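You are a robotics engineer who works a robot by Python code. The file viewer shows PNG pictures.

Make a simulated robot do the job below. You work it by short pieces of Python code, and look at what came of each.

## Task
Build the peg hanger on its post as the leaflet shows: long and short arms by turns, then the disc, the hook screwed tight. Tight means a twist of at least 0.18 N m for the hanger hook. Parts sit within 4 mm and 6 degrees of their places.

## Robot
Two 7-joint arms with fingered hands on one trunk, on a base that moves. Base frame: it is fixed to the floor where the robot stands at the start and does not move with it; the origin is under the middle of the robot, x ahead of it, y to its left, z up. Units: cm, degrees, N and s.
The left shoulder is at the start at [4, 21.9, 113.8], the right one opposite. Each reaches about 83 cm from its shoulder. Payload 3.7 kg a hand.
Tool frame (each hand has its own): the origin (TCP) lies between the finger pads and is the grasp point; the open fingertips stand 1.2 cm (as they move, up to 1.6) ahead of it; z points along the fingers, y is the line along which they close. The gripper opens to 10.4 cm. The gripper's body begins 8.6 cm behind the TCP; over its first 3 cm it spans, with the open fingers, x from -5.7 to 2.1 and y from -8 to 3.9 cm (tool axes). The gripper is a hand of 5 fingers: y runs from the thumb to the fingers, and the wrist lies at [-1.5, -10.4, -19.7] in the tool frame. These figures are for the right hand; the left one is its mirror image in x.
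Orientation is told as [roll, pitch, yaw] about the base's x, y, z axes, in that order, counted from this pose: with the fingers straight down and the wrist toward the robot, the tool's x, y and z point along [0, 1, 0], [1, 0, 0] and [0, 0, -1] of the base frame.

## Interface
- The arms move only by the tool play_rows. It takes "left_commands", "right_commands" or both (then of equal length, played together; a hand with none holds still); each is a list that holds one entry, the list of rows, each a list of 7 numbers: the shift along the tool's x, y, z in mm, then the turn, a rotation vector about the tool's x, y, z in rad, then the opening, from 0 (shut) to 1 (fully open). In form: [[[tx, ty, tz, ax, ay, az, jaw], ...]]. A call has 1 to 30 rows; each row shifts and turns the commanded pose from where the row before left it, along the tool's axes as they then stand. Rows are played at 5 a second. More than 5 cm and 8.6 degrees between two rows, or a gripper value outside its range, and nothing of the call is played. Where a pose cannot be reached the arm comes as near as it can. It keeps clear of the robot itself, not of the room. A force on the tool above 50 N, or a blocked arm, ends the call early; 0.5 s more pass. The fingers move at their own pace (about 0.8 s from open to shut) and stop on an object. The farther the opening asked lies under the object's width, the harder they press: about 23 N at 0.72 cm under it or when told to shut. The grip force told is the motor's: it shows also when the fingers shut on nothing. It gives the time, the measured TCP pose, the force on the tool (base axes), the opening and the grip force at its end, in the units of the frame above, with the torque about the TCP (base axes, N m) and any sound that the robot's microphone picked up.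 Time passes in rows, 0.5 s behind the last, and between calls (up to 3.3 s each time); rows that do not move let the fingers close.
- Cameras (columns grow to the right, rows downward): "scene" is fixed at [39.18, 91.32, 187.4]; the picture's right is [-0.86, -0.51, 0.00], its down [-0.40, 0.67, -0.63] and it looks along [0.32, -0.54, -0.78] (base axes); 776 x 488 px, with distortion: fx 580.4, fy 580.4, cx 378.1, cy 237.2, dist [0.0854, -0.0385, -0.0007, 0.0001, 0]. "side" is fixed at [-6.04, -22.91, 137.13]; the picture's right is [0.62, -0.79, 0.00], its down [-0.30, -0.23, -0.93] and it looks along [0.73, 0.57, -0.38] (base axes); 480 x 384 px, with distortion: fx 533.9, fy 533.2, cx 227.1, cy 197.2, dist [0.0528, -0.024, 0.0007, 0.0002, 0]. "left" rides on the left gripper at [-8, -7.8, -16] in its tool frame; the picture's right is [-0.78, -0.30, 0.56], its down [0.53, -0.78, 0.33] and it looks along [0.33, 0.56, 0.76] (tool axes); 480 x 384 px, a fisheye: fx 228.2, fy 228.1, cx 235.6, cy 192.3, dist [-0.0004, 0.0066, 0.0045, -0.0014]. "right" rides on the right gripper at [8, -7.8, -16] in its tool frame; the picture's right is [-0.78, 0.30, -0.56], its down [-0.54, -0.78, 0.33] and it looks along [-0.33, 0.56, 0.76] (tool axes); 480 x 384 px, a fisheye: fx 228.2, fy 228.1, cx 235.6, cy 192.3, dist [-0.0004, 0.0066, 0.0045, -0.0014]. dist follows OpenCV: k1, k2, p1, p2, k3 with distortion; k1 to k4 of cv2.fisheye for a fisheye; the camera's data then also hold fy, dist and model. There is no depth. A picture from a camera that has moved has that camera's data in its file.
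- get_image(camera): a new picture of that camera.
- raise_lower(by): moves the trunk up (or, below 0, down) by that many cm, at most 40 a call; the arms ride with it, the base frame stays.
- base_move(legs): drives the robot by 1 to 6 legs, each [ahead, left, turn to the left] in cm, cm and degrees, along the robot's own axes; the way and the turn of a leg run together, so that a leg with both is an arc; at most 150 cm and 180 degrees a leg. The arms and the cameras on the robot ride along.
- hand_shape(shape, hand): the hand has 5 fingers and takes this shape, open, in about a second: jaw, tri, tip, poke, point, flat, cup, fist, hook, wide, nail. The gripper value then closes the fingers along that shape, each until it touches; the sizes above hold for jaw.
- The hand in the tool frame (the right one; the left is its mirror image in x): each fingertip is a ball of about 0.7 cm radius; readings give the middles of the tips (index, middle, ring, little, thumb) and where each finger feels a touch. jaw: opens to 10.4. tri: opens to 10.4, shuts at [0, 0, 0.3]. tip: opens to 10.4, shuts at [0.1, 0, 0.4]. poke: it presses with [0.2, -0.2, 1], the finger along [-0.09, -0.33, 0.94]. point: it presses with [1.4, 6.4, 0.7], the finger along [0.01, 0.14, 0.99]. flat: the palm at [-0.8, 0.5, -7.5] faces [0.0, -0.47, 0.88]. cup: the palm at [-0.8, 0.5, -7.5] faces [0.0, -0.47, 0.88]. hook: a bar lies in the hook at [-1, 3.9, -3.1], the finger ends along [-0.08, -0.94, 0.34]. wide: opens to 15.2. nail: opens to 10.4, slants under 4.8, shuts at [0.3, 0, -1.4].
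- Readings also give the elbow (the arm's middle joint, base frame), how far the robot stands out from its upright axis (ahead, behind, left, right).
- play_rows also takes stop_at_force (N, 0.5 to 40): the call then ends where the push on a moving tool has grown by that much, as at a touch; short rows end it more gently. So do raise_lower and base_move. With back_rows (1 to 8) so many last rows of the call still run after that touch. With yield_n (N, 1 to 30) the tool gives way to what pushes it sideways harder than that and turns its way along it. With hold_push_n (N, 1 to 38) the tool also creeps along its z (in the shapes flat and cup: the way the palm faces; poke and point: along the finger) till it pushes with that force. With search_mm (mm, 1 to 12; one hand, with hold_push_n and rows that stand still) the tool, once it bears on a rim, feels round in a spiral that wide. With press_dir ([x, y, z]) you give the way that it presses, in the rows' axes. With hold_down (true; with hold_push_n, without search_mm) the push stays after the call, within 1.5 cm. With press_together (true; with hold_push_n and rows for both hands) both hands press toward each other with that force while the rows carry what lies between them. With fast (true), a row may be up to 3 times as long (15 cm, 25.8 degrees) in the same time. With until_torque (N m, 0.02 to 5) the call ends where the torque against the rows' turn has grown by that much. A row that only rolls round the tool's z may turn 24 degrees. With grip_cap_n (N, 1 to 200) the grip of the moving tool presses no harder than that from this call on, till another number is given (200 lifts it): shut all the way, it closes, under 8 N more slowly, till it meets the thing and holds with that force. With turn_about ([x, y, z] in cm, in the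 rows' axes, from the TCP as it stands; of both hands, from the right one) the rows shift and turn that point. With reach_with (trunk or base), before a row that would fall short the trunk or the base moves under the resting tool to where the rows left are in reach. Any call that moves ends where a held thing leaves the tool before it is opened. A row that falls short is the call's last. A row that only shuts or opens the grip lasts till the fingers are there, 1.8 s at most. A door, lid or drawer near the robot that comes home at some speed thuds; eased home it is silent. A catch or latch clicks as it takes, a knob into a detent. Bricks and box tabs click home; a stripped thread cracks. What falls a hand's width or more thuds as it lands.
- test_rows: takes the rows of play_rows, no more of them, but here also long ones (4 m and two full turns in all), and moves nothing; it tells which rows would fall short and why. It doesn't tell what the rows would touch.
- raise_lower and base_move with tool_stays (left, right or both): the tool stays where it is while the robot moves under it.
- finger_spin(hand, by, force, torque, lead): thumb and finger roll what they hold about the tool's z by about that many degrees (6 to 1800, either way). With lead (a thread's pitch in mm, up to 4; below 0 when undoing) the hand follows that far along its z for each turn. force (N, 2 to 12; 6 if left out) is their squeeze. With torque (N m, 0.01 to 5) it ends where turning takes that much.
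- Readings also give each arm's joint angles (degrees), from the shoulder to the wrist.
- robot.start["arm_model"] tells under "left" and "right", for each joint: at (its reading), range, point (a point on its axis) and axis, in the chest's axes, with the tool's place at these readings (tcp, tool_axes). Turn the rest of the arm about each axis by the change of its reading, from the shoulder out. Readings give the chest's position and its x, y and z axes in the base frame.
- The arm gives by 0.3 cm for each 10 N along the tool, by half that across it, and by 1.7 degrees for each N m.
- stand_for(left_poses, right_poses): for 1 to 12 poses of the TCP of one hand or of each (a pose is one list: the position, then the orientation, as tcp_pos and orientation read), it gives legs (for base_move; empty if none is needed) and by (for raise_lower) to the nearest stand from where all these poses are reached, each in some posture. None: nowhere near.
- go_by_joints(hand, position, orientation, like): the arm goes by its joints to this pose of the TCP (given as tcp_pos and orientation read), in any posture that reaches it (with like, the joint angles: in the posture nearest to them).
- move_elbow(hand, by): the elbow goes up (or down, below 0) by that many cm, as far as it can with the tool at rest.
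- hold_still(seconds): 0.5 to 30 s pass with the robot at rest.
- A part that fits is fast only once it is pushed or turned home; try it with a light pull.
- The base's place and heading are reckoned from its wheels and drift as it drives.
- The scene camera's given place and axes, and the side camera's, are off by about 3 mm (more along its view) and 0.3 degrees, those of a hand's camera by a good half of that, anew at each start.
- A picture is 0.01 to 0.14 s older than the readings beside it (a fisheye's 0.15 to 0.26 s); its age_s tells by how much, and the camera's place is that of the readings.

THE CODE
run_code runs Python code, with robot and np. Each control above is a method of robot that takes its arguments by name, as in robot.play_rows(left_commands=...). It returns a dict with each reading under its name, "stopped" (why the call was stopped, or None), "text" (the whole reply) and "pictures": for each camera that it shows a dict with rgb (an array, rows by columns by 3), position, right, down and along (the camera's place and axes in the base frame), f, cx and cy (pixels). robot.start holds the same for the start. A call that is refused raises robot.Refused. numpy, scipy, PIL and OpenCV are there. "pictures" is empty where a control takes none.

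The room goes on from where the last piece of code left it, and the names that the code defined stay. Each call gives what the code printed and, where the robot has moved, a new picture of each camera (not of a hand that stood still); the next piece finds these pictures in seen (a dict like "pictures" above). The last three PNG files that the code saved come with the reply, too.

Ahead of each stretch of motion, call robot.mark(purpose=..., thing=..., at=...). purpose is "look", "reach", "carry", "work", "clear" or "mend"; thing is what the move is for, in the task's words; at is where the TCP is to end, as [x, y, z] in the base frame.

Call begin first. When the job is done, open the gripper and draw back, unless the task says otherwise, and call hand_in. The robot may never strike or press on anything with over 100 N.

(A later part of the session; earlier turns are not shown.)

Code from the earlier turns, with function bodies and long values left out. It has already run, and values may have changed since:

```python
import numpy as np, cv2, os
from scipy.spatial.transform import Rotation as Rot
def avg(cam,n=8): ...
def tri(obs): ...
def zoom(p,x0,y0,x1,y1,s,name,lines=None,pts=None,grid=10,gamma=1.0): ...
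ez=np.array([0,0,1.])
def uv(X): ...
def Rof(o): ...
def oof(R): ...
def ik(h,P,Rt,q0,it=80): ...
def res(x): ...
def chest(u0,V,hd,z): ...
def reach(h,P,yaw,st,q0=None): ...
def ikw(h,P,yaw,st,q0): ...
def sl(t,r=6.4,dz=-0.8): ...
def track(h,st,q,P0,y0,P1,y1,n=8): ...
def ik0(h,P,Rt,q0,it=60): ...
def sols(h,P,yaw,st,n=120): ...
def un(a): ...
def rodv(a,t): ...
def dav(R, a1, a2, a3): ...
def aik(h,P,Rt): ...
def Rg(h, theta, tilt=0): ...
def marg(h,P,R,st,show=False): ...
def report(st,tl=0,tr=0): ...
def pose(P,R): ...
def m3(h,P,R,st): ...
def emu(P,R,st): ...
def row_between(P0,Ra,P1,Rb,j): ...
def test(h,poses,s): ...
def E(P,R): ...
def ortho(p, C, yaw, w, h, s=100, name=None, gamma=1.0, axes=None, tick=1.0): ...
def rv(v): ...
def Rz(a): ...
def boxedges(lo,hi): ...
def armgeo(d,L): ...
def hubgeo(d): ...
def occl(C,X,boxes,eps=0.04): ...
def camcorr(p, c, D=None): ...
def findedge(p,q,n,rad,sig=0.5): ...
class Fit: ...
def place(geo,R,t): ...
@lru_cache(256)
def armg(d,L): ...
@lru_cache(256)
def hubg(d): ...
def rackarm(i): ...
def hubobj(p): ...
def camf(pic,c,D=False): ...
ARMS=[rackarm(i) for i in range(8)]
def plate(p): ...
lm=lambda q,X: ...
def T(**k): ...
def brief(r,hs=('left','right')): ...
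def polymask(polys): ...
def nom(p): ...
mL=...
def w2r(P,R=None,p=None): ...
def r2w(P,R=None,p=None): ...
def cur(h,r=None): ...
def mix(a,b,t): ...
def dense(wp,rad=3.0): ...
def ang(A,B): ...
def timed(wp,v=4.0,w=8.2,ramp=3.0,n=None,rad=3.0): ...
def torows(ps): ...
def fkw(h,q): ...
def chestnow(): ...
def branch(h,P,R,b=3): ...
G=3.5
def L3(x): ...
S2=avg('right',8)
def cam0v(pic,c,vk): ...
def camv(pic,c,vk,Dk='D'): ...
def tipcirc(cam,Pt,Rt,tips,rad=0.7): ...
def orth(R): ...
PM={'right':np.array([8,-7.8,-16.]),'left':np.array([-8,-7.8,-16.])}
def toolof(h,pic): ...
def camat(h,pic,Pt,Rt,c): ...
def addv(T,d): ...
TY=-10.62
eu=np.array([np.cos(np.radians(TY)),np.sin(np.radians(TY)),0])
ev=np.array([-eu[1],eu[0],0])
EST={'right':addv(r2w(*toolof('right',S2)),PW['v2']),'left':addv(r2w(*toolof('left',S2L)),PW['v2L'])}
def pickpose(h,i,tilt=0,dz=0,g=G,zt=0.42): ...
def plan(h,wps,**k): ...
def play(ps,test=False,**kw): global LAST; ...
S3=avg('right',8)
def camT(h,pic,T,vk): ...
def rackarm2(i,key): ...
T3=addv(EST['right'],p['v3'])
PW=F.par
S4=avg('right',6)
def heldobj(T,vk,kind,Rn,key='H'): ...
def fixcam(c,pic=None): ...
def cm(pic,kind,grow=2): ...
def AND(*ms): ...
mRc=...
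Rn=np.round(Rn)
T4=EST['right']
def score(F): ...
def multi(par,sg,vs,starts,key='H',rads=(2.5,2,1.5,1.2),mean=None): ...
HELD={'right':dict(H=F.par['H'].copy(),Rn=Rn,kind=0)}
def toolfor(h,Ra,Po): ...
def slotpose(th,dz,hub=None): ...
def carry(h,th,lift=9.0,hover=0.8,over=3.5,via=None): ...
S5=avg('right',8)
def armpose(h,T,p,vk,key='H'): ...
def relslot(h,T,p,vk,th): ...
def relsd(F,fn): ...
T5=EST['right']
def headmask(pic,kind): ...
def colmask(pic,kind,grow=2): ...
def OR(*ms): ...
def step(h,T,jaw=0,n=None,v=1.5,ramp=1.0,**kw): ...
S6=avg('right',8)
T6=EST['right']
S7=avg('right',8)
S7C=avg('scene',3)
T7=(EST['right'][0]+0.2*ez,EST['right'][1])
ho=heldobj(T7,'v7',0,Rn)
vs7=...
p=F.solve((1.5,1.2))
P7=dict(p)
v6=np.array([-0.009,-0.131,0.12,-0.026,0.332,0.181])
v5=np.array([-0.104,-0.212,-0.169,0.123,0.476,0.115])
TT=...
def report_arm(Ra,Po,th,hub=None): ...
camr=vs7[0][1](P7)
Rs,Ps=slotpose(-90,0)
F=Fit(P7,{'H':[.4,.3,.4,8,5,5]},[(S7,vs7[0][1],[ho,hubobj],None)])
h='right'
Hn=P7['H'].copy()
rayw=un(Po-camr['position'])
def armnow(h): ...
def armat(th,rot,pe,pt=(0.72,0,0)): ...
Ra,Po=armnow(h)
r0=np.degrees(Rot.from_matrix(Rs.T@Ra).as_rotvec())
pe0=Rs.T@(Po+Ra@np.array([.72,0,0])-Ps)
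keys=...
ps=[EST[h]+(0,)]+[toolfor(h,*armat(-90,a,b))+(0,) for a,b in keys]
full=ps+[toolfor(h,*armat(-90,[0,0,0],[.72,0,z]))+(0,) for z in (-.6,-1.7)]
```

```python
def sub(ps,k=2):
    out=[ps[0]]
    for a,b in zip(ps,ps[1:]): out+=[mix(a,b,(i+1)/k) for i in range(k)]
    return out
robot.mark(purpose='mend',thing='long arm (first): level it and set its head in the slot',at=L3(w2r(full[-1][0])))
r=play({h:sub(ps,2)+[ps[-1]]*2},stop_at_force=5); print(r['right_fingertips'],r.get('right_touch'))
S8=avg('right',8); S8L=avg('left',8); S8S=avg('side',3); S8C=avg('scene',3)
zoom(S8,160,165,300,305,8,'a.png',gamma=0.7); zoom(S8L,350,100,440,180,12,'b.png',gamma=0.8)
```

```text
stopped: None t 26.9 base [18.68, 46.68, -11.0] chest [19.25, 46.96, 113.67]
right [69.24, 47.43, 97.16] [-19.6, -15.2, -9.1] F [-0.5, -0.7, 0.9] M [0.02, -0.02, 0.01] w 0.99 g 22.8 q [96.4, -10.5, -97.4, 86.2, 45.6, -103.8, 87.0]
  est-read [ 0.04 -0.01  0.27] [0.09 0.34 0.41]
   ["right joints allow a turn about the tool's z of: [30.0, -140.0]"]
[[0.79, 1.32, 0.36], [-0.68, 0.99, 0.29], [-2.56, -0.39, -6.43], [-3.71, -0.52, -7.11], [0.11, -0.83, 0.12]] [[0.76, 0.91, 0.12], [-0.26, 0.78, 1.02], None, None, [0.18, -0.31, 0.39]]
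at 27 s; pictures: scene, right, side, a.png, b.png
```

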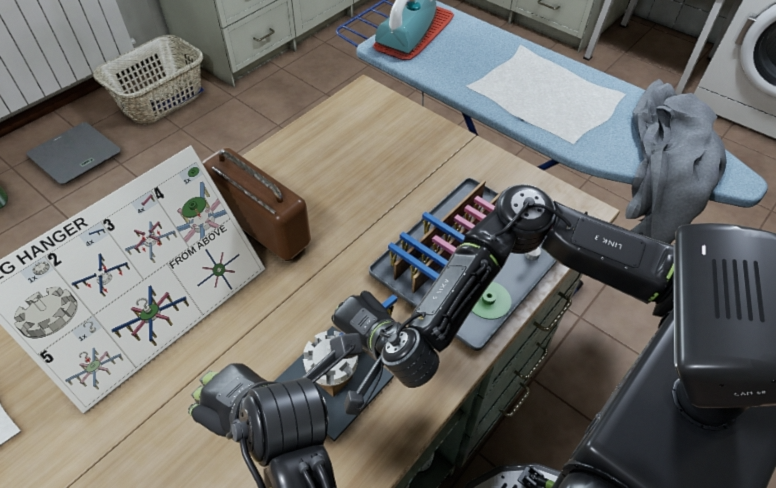

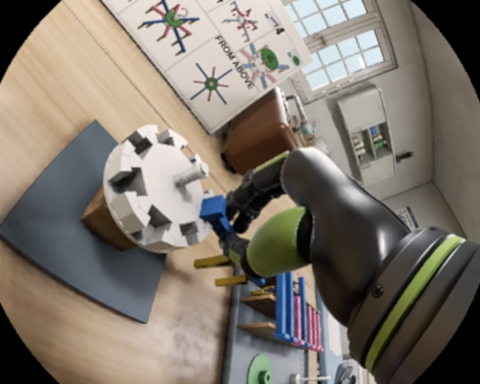

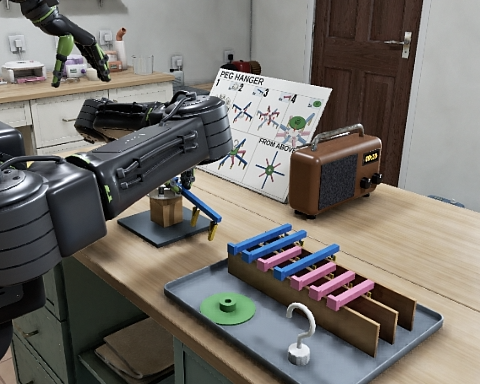

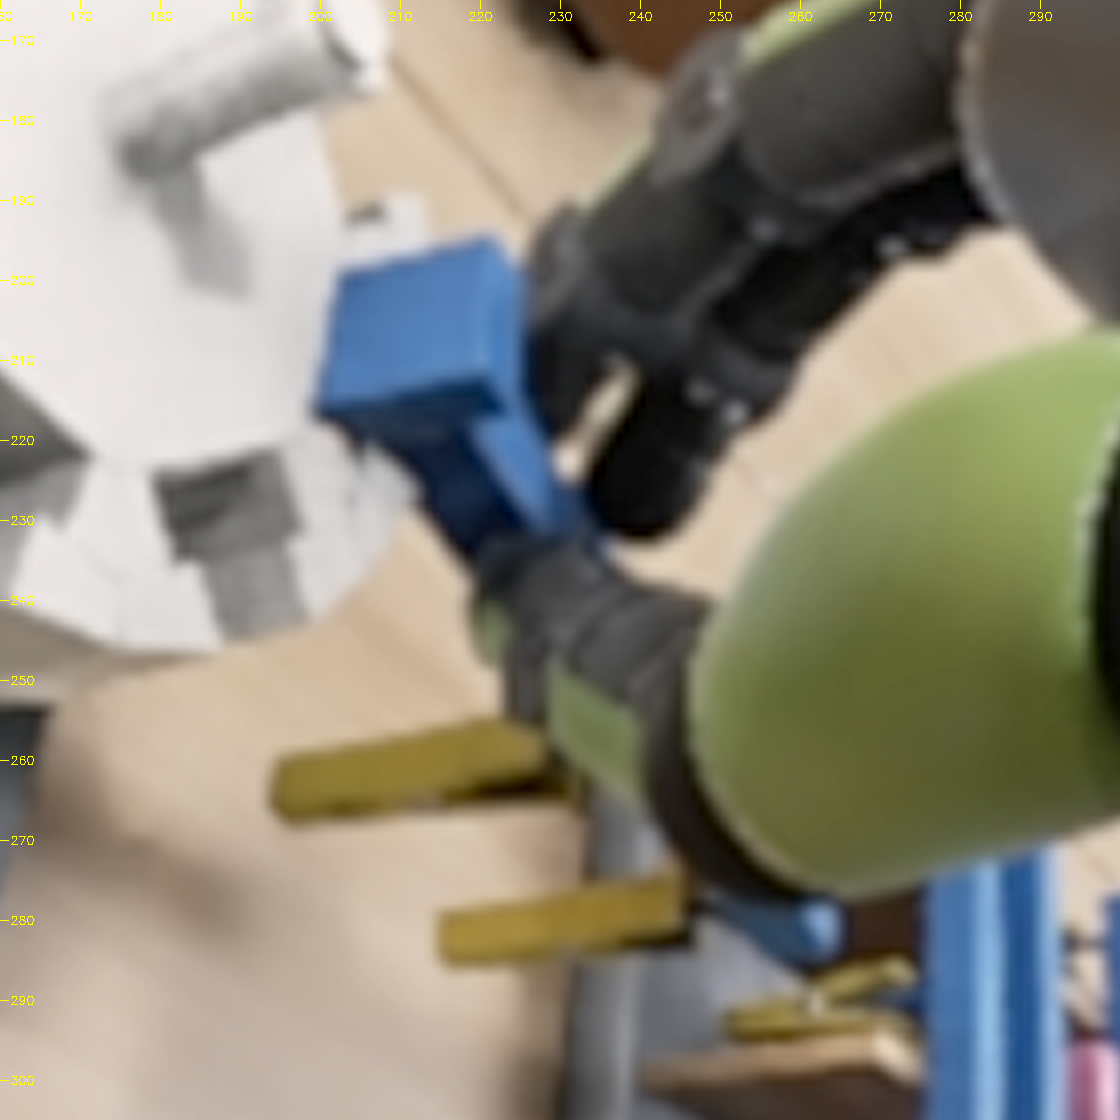

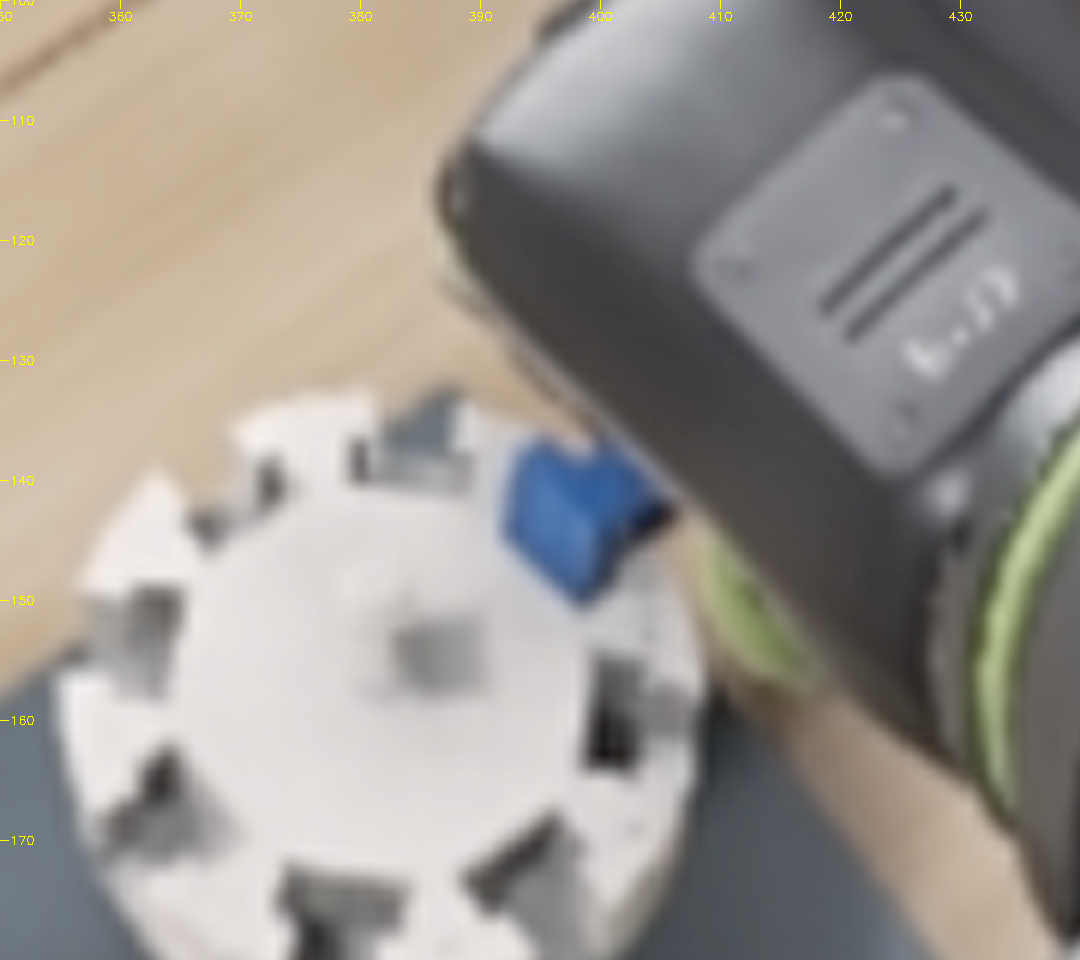

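```python
T8=EST['right']; T8L=EST['left']
par=dict(PW); par['v8']=np.zeros(6); par['v8L']=P7['v7L'].copy(); par['H']=HELD['right']['H'].copy(); ho=heldobj(T8,'v8',0,Rn)
mL8=AND(mL,polymask([[(383,80),(480,80),(480,200),(432,172),(410,156),(407,142),(385,125)]]))
vh8=[(S8,camT('right',S8,T8,'v8'),[hubobj,plate],AND(mRc,lambda q,X:~cm(S8,0,3)(q,X))),(S8L,camT('left',S8L,T8L,'v8L'),[hubobj,plate],AND(mL8,lambda q,X:~cm(S8L,0,3)(q,X)))]
vs8=[(S8,camT('right',S8,T8,'v8'),[ho],AND(cm(S8,0,2),lambda q,X:(q[:,1]<230)|((q[:,1]>279)&(q[:,0]<268)))),(S8L,camT('left',S8L,T8L,'v8L'),[ho],AND(cm(S8L,0,2),lambda q,X:q[:,0]<403)),(S8S,fixcam('side'),[ho],AND(cm(S8S,0,1),lambda q,X:q[:,0]<226))]
F=Fit(par,{'v8':[.4]*6,'v8L':[.2]*6},vh8); p=F.solve((4,3,2,1.5)); print(p['v8'],p['v8L'])
F=multi(p,{'H':[.4,.3,.4,8,5,5]},vs8,[[0,0,z,0,b,a] for z in (0,.2) for b in (4,7,10) for a in (0,)],rads=(4,3,2,1.5))
F=Fit(F.par,{'H':[.4,.3,.4,8,5,5],'v8':[.4]*6,'v8L':[.2]*6},vs8+vh8); p=F.solve((1.5,1.2)); P8=dict(p)
for k in F.sig: print(k,np.round(p[k],3),np.round(F.sd[k],2))
print('rel',np.round(relslot('right',T8,p,'v8',-90),3)); report_arm(*armpose('right',T8,p,'v8'),-90)
F.show(0,(180,185,290,295),9,'a.png',gamma=0.8);F.show(2,(150,165,230,245),12,'c.png'); zoom(S8S,150,165,230,245,12,'b.png',gamma=0.7)
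```

```text
n,med|res|: [(500, 0.17), (201, 0.24)]
[ 0.10831917  0.10931833 -0.01921291 -0.20849215 -0.22466761  0.56728347] [-0.06498805  0.01011426 -0.09998886 -0.1215705   0.00106159  0.25340591]
   142.1 [  0.26  -0.02   0.49 -20.22  33.69   0.95]
   142.0 [  0.26  -0.02   0.49 -20.38  33.78   1.04]
   142.4 [  0.27  -0.01   0.49 -20.45  33.96   1.23]
   142.1 [  0.26  -0.02   0.49 -20.22  33.69   0.95]
   142.0 [  0.26  -0.02   0.49 -20.18  33.73   0.96]
   83.9 [  0.41  -0.15   0.59 -23.46  37.89   0.7 ]
n,med|res|: [(71, 0.17), (25, 0.18), (79, 0.13), (487, 0.15), (198, 0.22)]
H [  0.263  -0.027   0.48  -20.53   33.746   1.084] [0.03 0.03 0.05 1.17 0.37 0.51]
v8 [ 0.119  0.11  -0.026 -0.148 -0.24   0.659] [0.02 0.01 0.02 0.09 0.09 0.1 ]
v8L [-0.09   0.002 -0.143 -0.134 -0.046  0.318] [0.08 0.07 0.1  0.14 0.14 0.15]
rel [-0.251 -0.224  0.254 -5.504 14.264  2.355]
head in+ [-0.3   0.66  0.17]; head in- [-0.2  -1.1   0.33]; head out+ [ 0.42  0.68 -0.01]; head out- [ 0.51 -1.08  0.15]; bar1.2+ [ 0.88  0.4  -0.1 ]; bar1.2- [ 0.94 -0.78  0.01]; bar2+ [ 1.66  0.42 -0.29]; bar2- [ 1.72 -0.75 -0.19];
at 27 s; pictures: a.png, c.png, b.png
```

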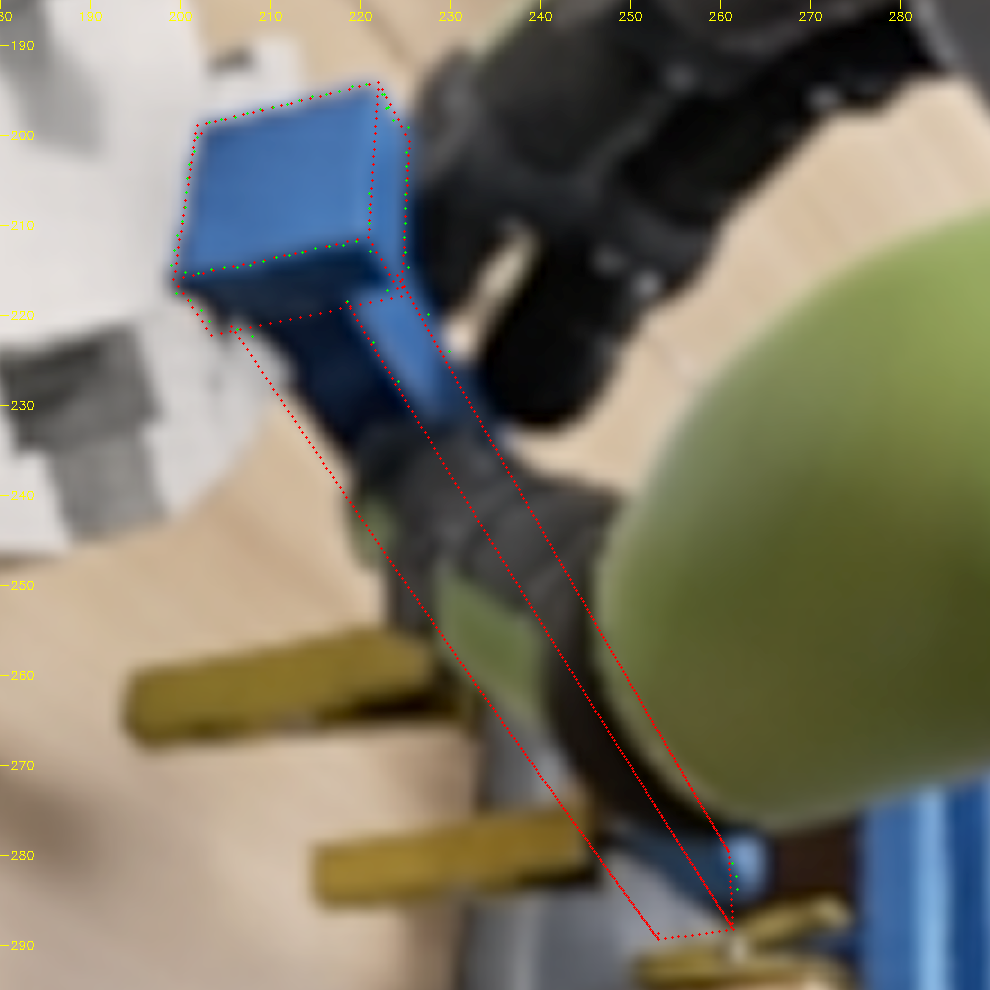

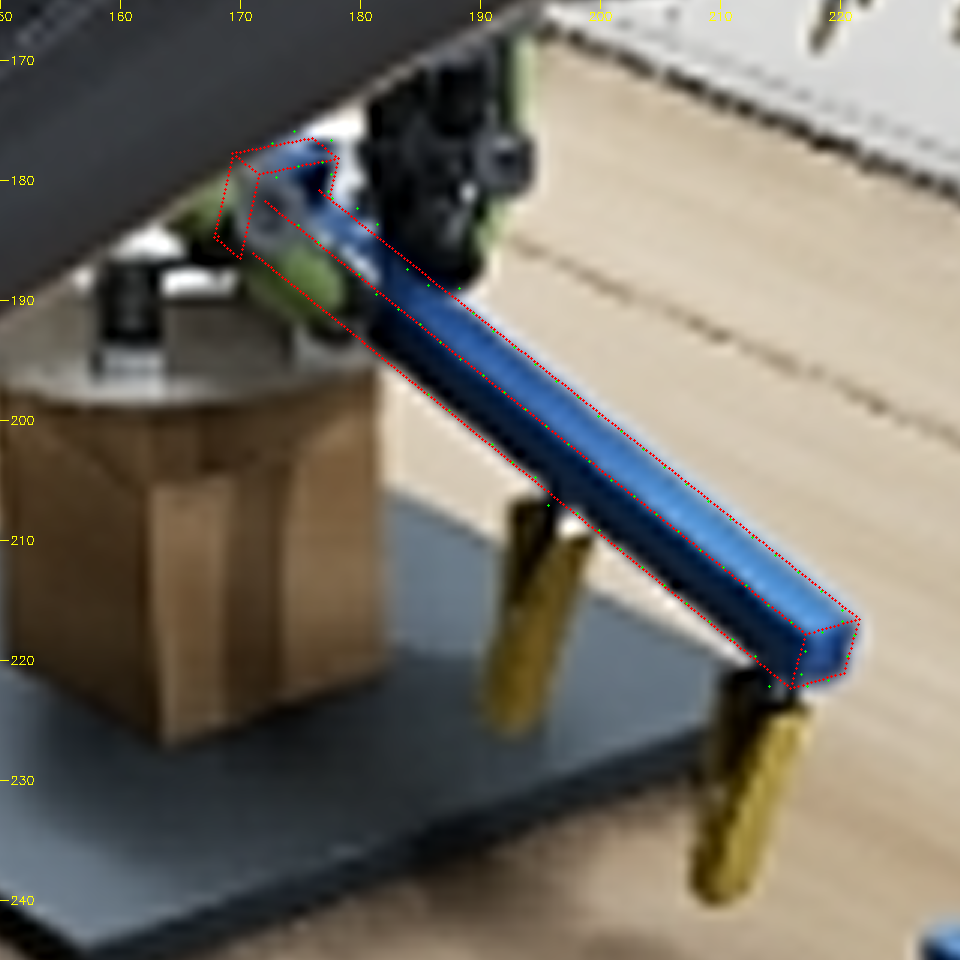

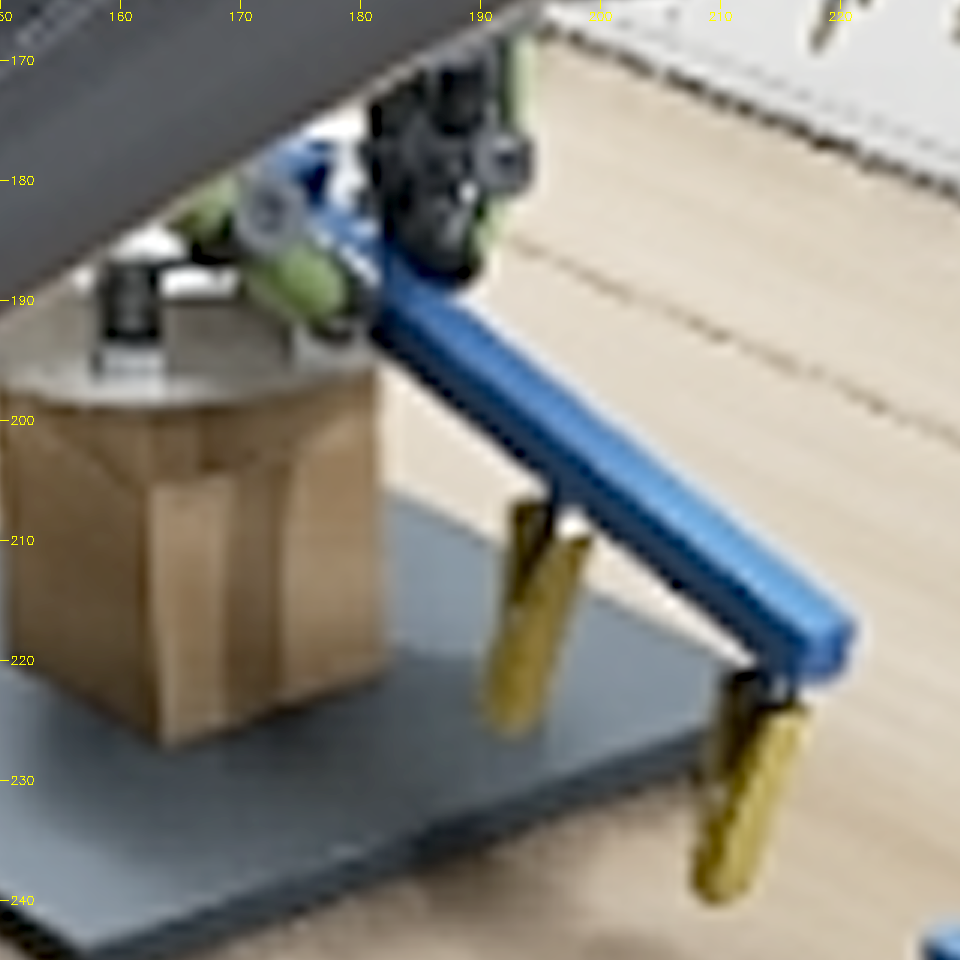

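```python
res=[]
for dy,dp in ((1.5,0),(2,-1),(2.5,-1),(1.5,-1.5)):
    q=dict(P8); Rn_=rv(P8['H'][3:]); Ra,Po=armpose('right',T8,P8,'v8'); Rs,Ps=slotpose(-90,0)
    Ra2=Rs@rv([0,dp,dy])@Rs.T@Ra; Pt,Rt=addv(T8,P8['v8']); g=Po+Ra2@np.array([G,0,.53])
    q['H']=np.r_[Rt.T@(g-Pt),np.degrees(Rot.from_matrix(Rn.T@Rt.T@Ra2).as_rotvec())]
    F=Fit(q,{'H':[.4,.3,.4,8,5,5]},vs8); q=F.solve((1.5,1.2,1.2),verbose=False); s_=score(F); res.append((s_,F)); print(round(s_,1),np.round(relslot('right',T8,q,'v8',-90),2))
F=max(res,key=lambda a:a[0])[1]
F.show(0,(180,185,290,295),9,'a.png',gamma=0.8)
F=Fit(F.par,{},[(S8,vs8[0][1],[ho,hubobj,plate]+ARMS[:6],None),(S8L,vs8[1][1],[ho,hubobj],None)]); F.show(0,(95,115,330,360),5,'b.png',gamma=0.9); F.show(1,(350,125,415,190),16,'c.png')
```

```text
142.7 [-0.25 -0.22  0.26 -5.51 14.32  2.42]
109.1 [-0.24 -0.22  0.23 -4.24 12.54  2.86]
107.3 [-0.23 -0.21  0.22 -4.06 12.57  3.43]
107.4 [-0.24 -0.22  0.23 -4.28 12.56  2.67]
at 27 s; pictures: a.png, b.png, c.png
```

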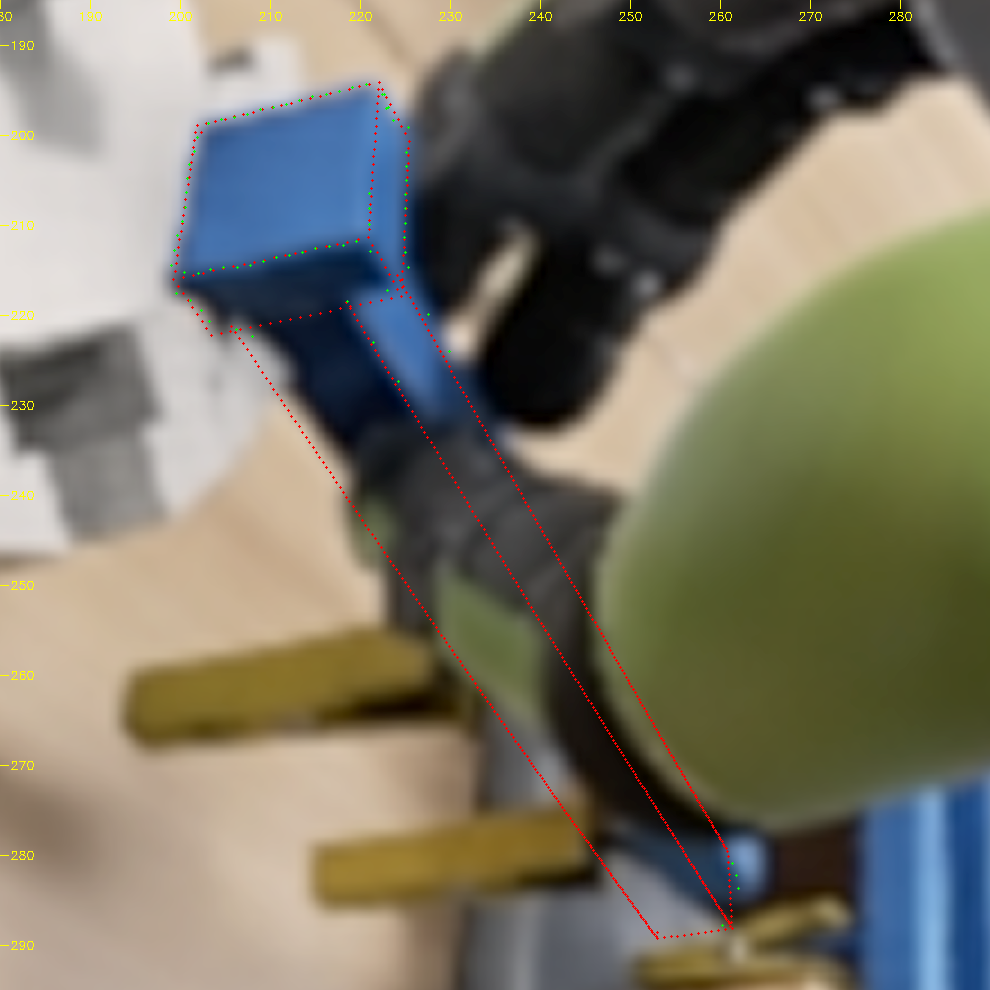

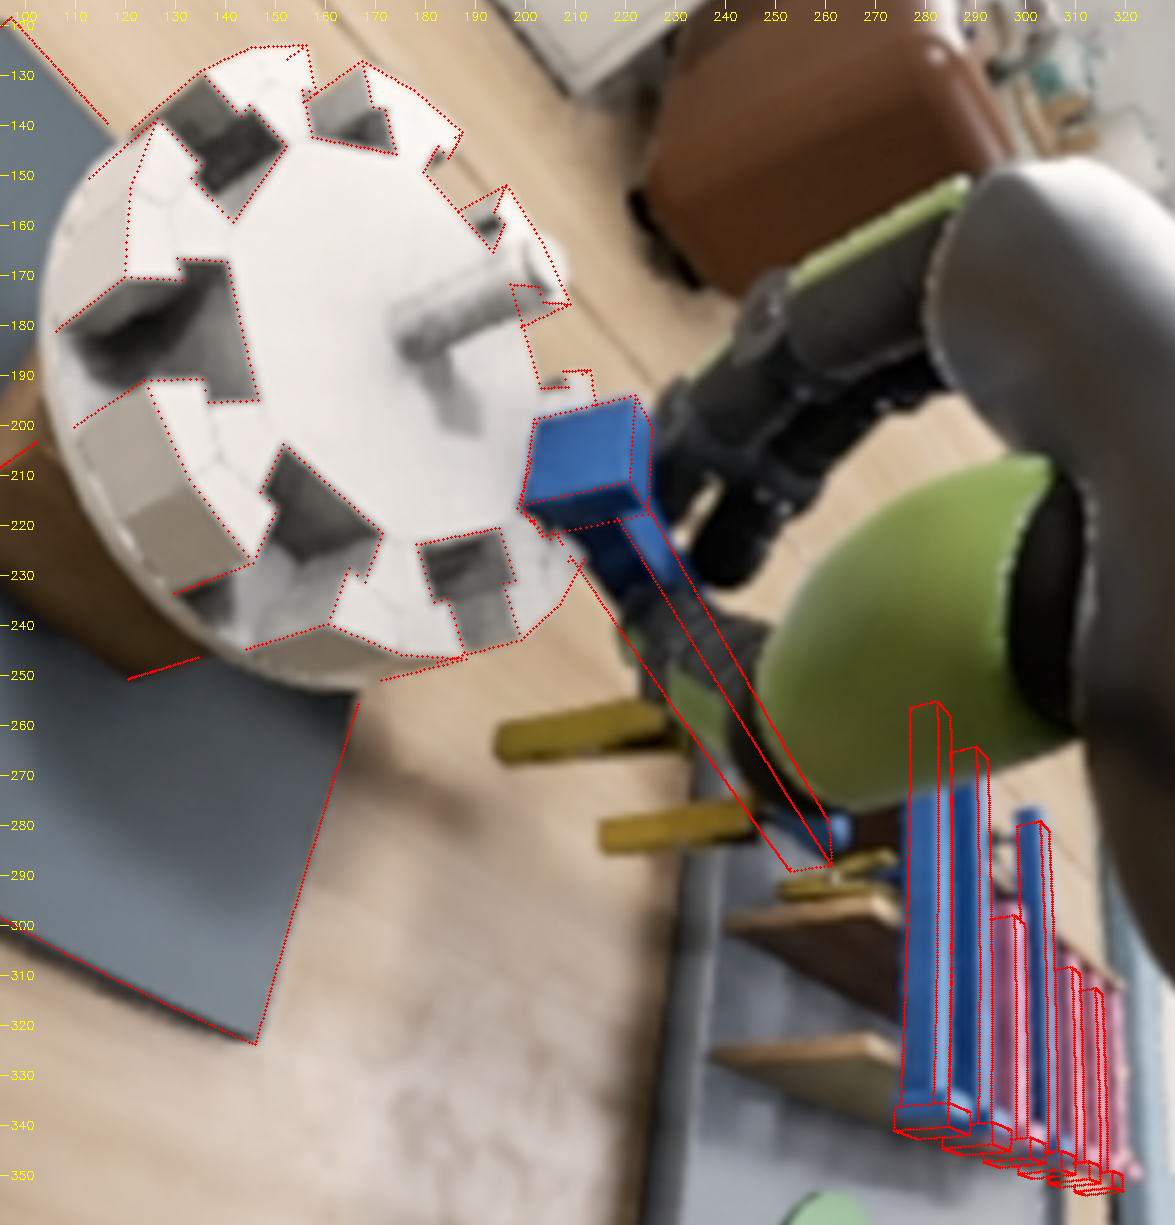

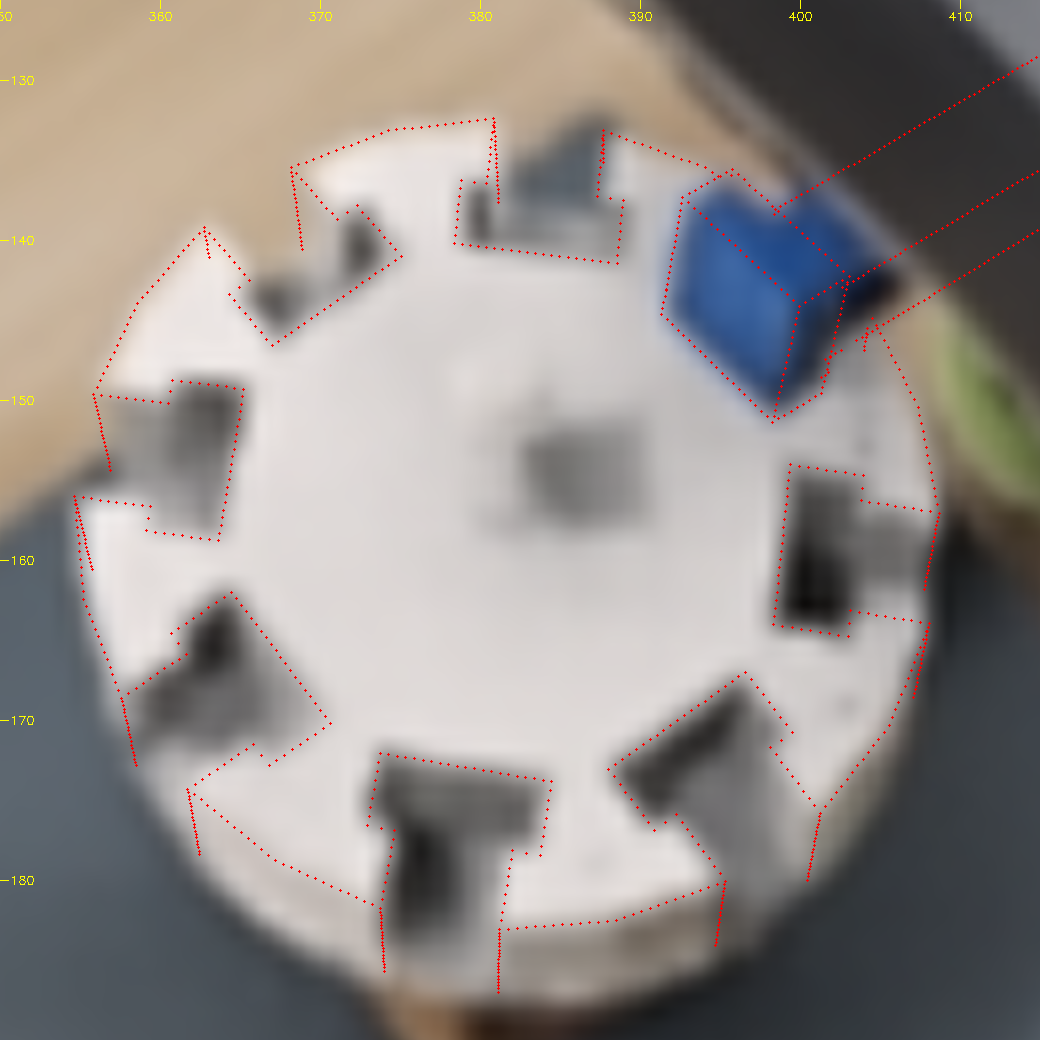

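```python
h='right'; EST[h]=addv(T8,P8['v8']*[1,1,1,1,1,0.3]); Ra,Po=armpose('right',T8,P8,'v8'); rayw=un(Po-vs8[0][1](P8)['position'])
Hn=P8['H'].copy(); Hn[:3]+=EST[h][1].T@(0.15*rayw); HELD[h]['H']=Hn; print(Hn)
def rackpose(i,dz,du=0,dv=0): return Rz(TY),np.r_[PW['a%d'%i][:2],PW['rz'][0]+dz]+du*eu+dv*ev
Pe,Re=toolfor(h,*rackpose(7,6.3,0.6,-0.3)); P,R=EST[h]
ps=plan(h,[(P+7.5*ez,R,0,3.0),(Pe+4.5*ez,Re,0,3.0),(Pe,Re,0)],v=3.4,w=7.5,ramp=3)
for x in ps: print(np.round(uv(x[0]),1),np.round(oof(x[1]),1),np.round(uv(x[0]+x[1]@PM[h]),1),np.round(branch(h,*w2r(x[0],x[1]))[1].max()))
play({h:ps+[toolfor(h,*rackpose(7,0,0.6,-0.3))+(0,)]},test=True)
```

```text
[  0.22622367   0.04210194   0.60838915 -20.53028098  33.74588814   1.08404794]
[59.3 60.1 97.4] [-19.7 -15.1  -8.2] [ 47.9  72.5 107.3] 12.0
[59.3 60.1 97.9] [-19.7 -15.1  -8.2] [ 47.9  72.5 107.9] 12.0
[59.3 60.1 99.6] [-19.7 -15.1  -8.2] [ 47.9  72.5 109.5] 13.0
[ 59.2  60.1 102.2] [-19.7 -15.1  -8.1] [ 47.9  72.5 112.2] 13.0
[ 59.2  58.3 104.7] [-20.  -15.6  -4.9] [ 47.1  70.2 114.5] 17.0
[ 59.1  55.1 104.9] [-20.6 -16.6   1.1] [ 45.7  65.8 114.3] 24.0
[ 59.   51.9 104.8] [-21.4 -17.5   7.1] [ 44.5  61.2 113.9] 31.0
[ 58.9  48.7 104.8] [-22.2 -18.3  13.3] [ 43.3  56.5 113.5] 37.0
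[ 58.8  45.5 104.8] [-23.1 -19.   19.4] [ 42.4  51.7 113.2] 40.0
[ 58.7  42.2 104.7] [-24.1 -19.6  25.6] [ 41.6  46.8 112.8] 44.0
[ 58.7  39.  104.7] [-25.2 -20.1  31.8] [ 41.   41.9 112.4] 51.0
[ 58.6  35.8 104.7] [-26.3 -20.5  38.1] [ 40.5  36.9 112. ] 60.0
[ 58.5  32.6 104.6] [-27.5 -20.8  44.3] [ 40.3  31.8 111.7] 69.0
[ 58.4  29.3 104.6] [-28.7 -20.9  50.6] [ 40.2  26.8 111.3] 73.0
[ 58.3  26.1 104.6] [-29.9 -20.9  56.9] [ 40.4  21.8 111. ] 71.0
[ 58.2  22.9 104.5] [-31.1 -20.9  63.2] [ 40.7  16.8 110.7] 62.0
[ 58.1  19.6 104.5] [-32.3 -20.6  69.5] [ 41.2  11.9 110.4] 54.0
[ 58.   16.4 104.5] [-33.5 -20.3  75.7] [ 41.9   7.  110.1] 44.0
[ 57.9  13.2 104.2] [-34.6 -19.8  81.9] [ 42.7   2.3 109.7] 38.0
[ 57.9  11.9 102.1] [-35.  -19.6  84.5] [ 43.1   0.3 107.5] 35.0
[ 57.9  11.9 100.5] [-35.  -19.6  84.5] [ 43.1   0.3 105.9] 36.0
[57.9 11.9 99.9] [-35.  -19.6  84.5] [ 43.1   0.3 105.3] 36.0
22 rows; every row is in reach
at 27 s; pictures: scene, side
```

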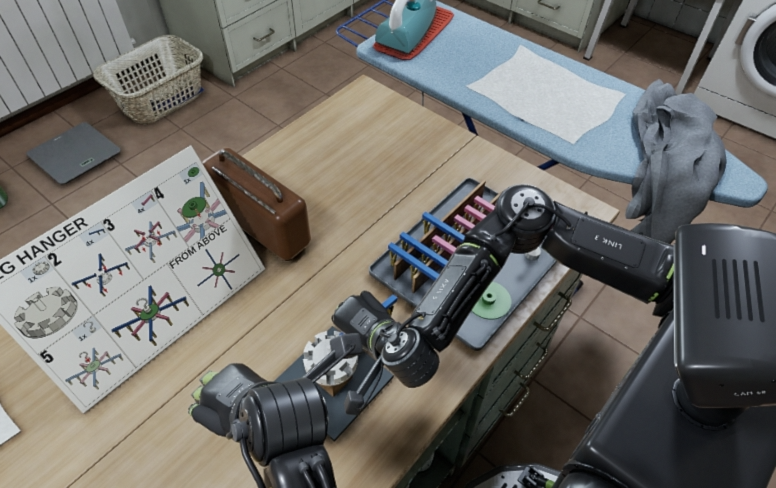

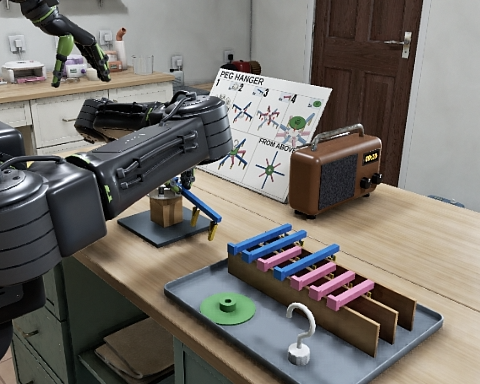

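```python
robot.mark(purpose='mend',thing='long arm (first): back on the rack for a new grip',at=L3(w2r(toolfor(h,*rackpose(7,0,0.6,-0.3))[0])))
r=play({h:ps}); print(r['right_fingertips'],r.get('right_touch'))
S9=avg('right',8); S9L=avg('left',8); S9S=avg('side',3); S9C=avg('scene',3)
zoom(S9,140,120,320,330,5,'a.png',gamma=0.7); zoom(S9C,430,120,570,250,8,'b.png',gamma=0.8)
```

```text
stopped: None t 32.1 base [18.68, 46.68, -11.0] chest [19.07, 46.6, 113.35]
right [58.05, 0.58, 99.82] [-35.1, -19.6, 83.3] F [-0.2, 0.7, 0.8] M [-0.01, -0.02, -0.01] w 1.0 g 23.1 q [91.4, 84.6, -93.4, 87.1, 153.8, -63.5, -115.8]
  est-read [ 0.87 -0.09  0.11] [0.04 0.1  0.91]
   ["right joints allow a turn about the tool's z of: [70.0, -100.0]"]
[[0.86, 1.26, 0.3], [-1.09, 0.85, 0.19], [-2.56, -0.39, -6.43], [-3.71, -0.52, -7.11], [0.09, -0.75, 0.09]] [[0.91, 0.77, 0.16], [-0.83, 0.68, 0.96], None, None, [0.12, -0.38, 0.3]]
at 32 s; pictures: scene, right, side, a.png, b.png
```

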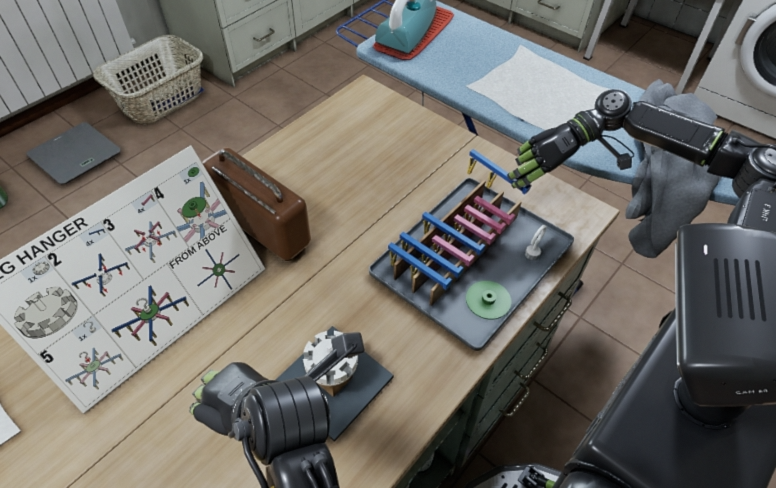

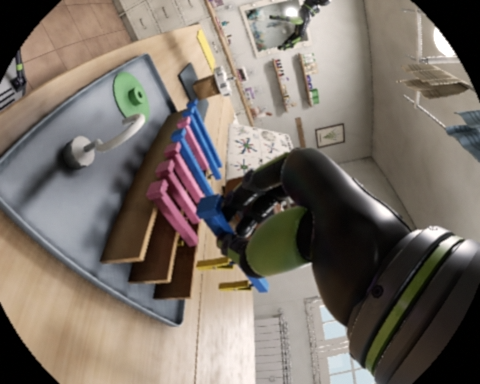

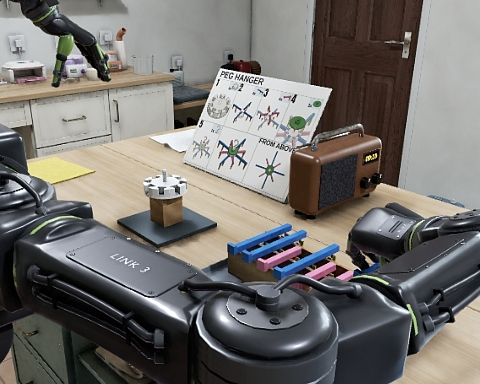

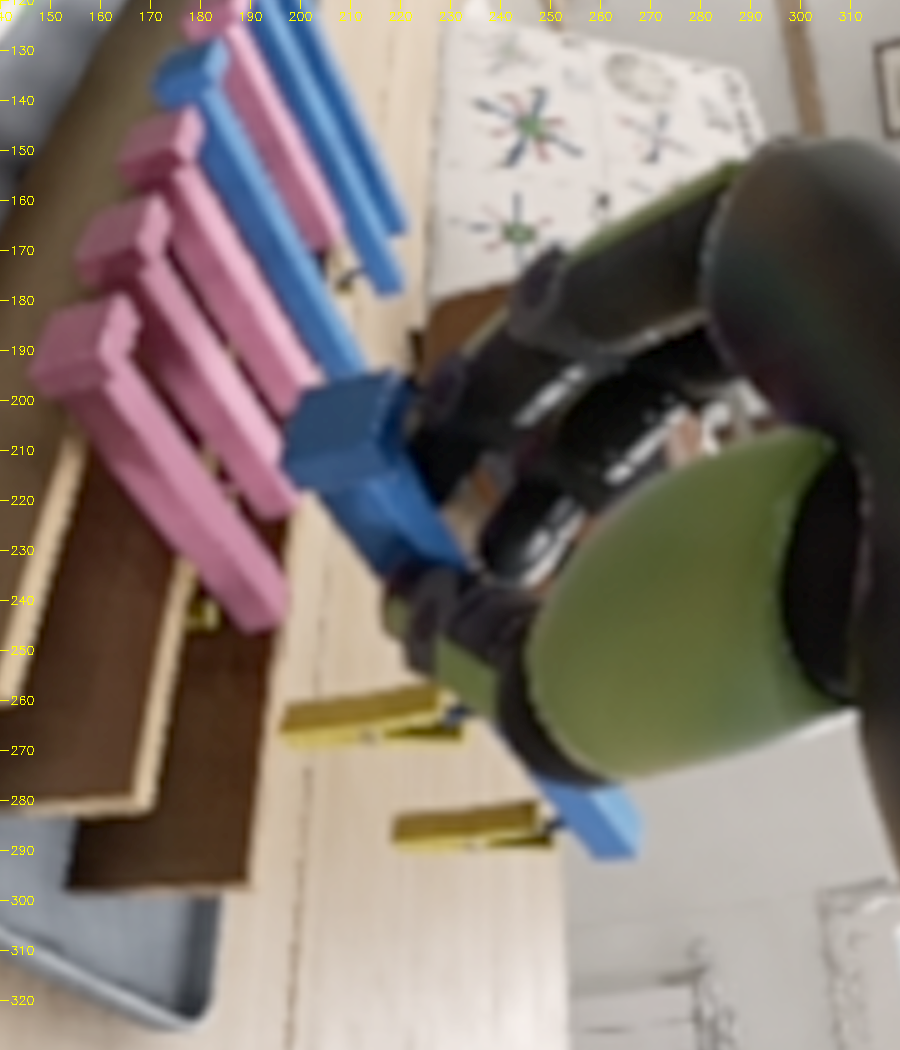

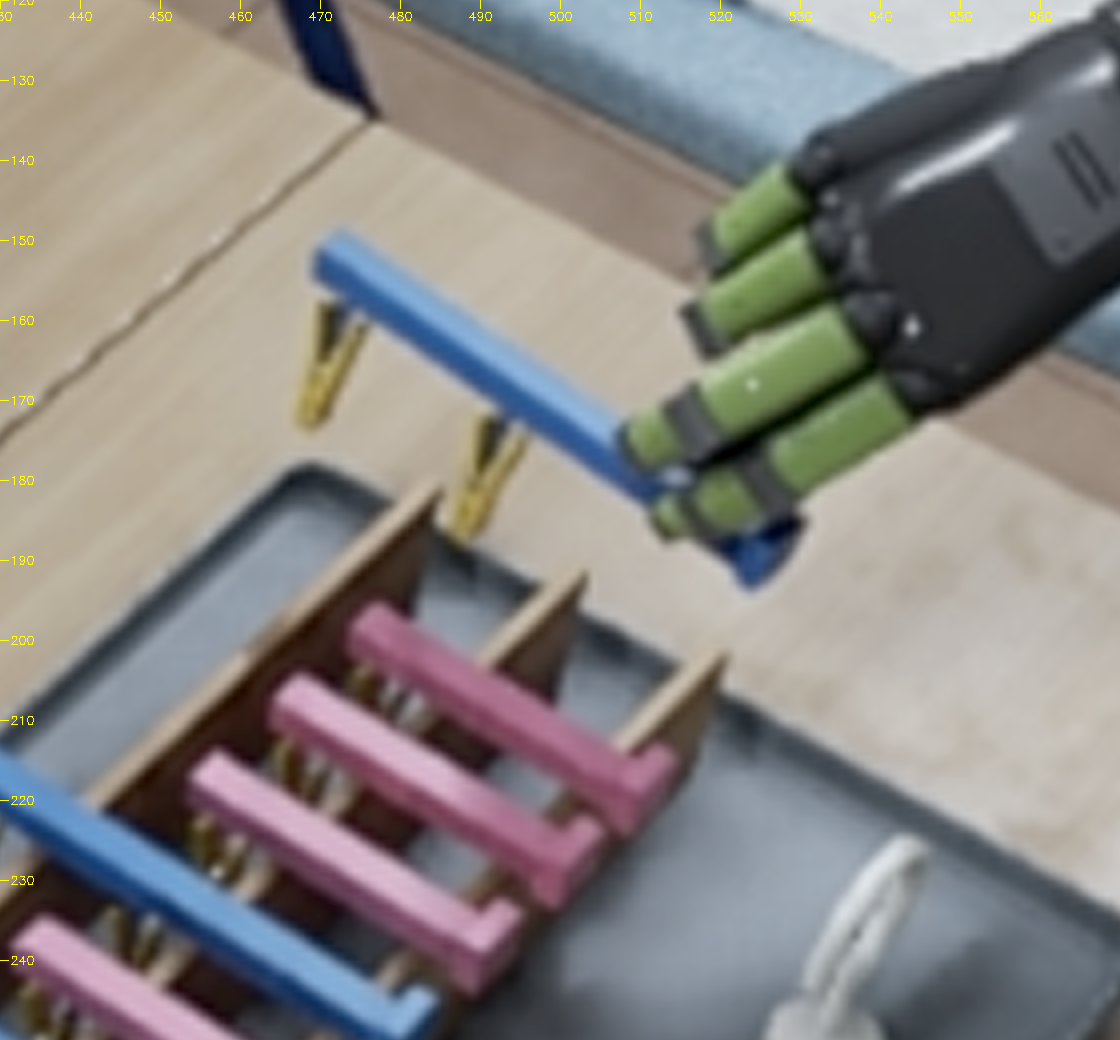

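```python
def readT(h):
    a=r2w(*cur(h)); b=r2w(*toolof(h,seen[h])) if h in seen else a
    return mix(a+(0,),b+(0,),0.5)[:2]
def readT(h,pic=None):
    a=r2w(*cur(h)); b=r2w(*toolof(h,pic)) if pic is not None else a
    m=mix(a+(0,),b+(0,),0.5); return m[0]+np.array([0.03,0.1,0.12]),m[1]
T9=readT('right',S9); PW['a6']=PW['a6b'].copy()
par=dict(PW); par['v9']=np.zeros(6); par['H']=HELD['right']['H'].copy(); ho=heldobj(T9,'v9',0,Rn)
m9=polymask([[(195,190),(225,190),(260,160),(300,140),(480,200),(480,384),(240,300),(195,225)]])
vh9=[(S9,camT('right',S9,T9,'v9'),ARMS[:7]+[plate],m9)]
F=Fit(par,{'v9':[.4]*6},vh9); p=F.solve((4,3,2,1.5)); print(p['v9'],F.sd['v9'].round(2))
vs9=[(S9,camT('right',S9,T9,'v9'),[ho],AND(cm(S9,0,2),lambda q,X:(q[:,1]<230)|((q[:,1]>279)))),(S9C,fixcam('scene'),[ho],AND(cm(S9C,0,1),lambda q,X:(q[:,0]<506)|(q[:,1]>186.5)))]
F=multi(p,{'H':[.4,.3,.4,8,5,5]},vs9,[[0,0,z,0,b,a] for z in (0,-.2) for b in (-3,-1.5) for a in (0,-2)],rads=(4,3,2,1.5))
F=Fit(F.par,{'H':[.4,.3,.4,8,5,5],'v9':[.4]*6},vs9+vh9); p=F.solve((1.5,1.2)); P9=dict(p)
for k in F.sig: print(k,np.round(p[k],3),np.round(F.sd[k],2))
Ra,Po=armpose('right',T9,p,'v9'); Rr,Pr=rackpose(7,0); print('rel rack',np.round(Rr.T@(Po-Pr),2),np.round(np.degrees(Rot.from_matrix(Rr.T@Ra).as_rotvec()),1))
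cr=vs9[0][1](p); cs=camcorr(S9C,p['scene'])
for a,b in (((196.5,266),(488,187.5)),((218.5,287),(468.8,173.5)),((228,258.5),(490.5,172)),((233,266),(495.5,174))):
    X,e=tri([(cr,a),(cs,b)]); print(np.round(Ra.T@(X-Po),2),e)
F.show(0,(180,185,290,300),8,'a.png',gamma=0.8);F.show(1,(460,140,540,200),12,'b.png')
# hub now, from the fixed side camera and the resting left hand
par=dict(PW); par['v9L']=np.zeros(6)
vv=[(S9L,camT('left',S9L,EST['left'],'v9L'),[hubobj,plate]+ARMS[:1],mL),(S9S,fixcam('side'),[hubobj],None)]
F=Fit(par,{'v9L':[.2]*6,'hub':[.3,.3,.1,2]},vv); q=F.solve((2,1.5,1.2)); print(q['hub']-PW['hub'],F.sd['hub'],q['v9L'])
```

```text
n,med|res|: [(595, 0.26)]
[ 0.13899659 -0.02005283  0.12629293  0.02099145 -0.1185687   0.04472923] [0.06 0.05 0.05 0.07 0.12 0.06]
   92.0 [  0.27   0.14   0.73 -16.83  29.27  -2.09]
   92.0 [  0.27   0.14   0.73 -16.84  29.27  -2.09]
   55.3 [  0.34   0.26   0.89 -16.55  32.1    1.17]
   92.0 [  0.27   0.14   0.73 -16.86  29.27  -2.08]
   92.0 [  0.27   0.14   0.73 -16.83  29.27  -2.09]
   91.9 [  0.27   0.14   0.73 -16.97  29.26  -2.07]
   92.0 [  0.27   0.14   0.73 -16.85  29.27  -2.09]
   91.9 [  0.27   0.14   0.73 -16.98  29.26  -2.07]
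n,med|res|: [(71, 0.26), (58, 0.06), (573, 0.25)]
H [  0.274   0.133   0.719 -16.415  29.227  -2.205] [0.03 0.05 0.08 1.61 0.27 0.48]
v9 [ 0.146 -0.001  0.119  0.028 -0.102  0.041] [0.06 0.05 0.04 0.07 0.13 0.07]
rel rack [0.07 0.23 6.12] [ 4.9 -4.2 -3.5]
[ 8.56  0.01 -5.24] [array([-0.94, -0.67]), array([-0.1 , -0.58])]
[14.16 -0.03 -5.17] [array([-0.84, -0.57]), array([-0.02, -0.58])]
[ 8.86  0.42 -1.1 ] [array([2.62, 1.74]), array([0.12, 1.56])]
[ 8.28 -0.43 -0.8 ] [array([-2.92, -1.97]), array([-0.06, -1.67])]
n,med|res|: [(277, 0.16), (82, 0.16)]
[ 0.00576288 -0.00037132  0.00512365 -1.19806787] [0.04154325 0.03691294 0.03064144 0.30897938] [-0.03360386 -0.11445544 -0.02253037 -0.01170134 -0.01422042  0.0018727 ]
at 32 s; pictures: a.png, b.png
```

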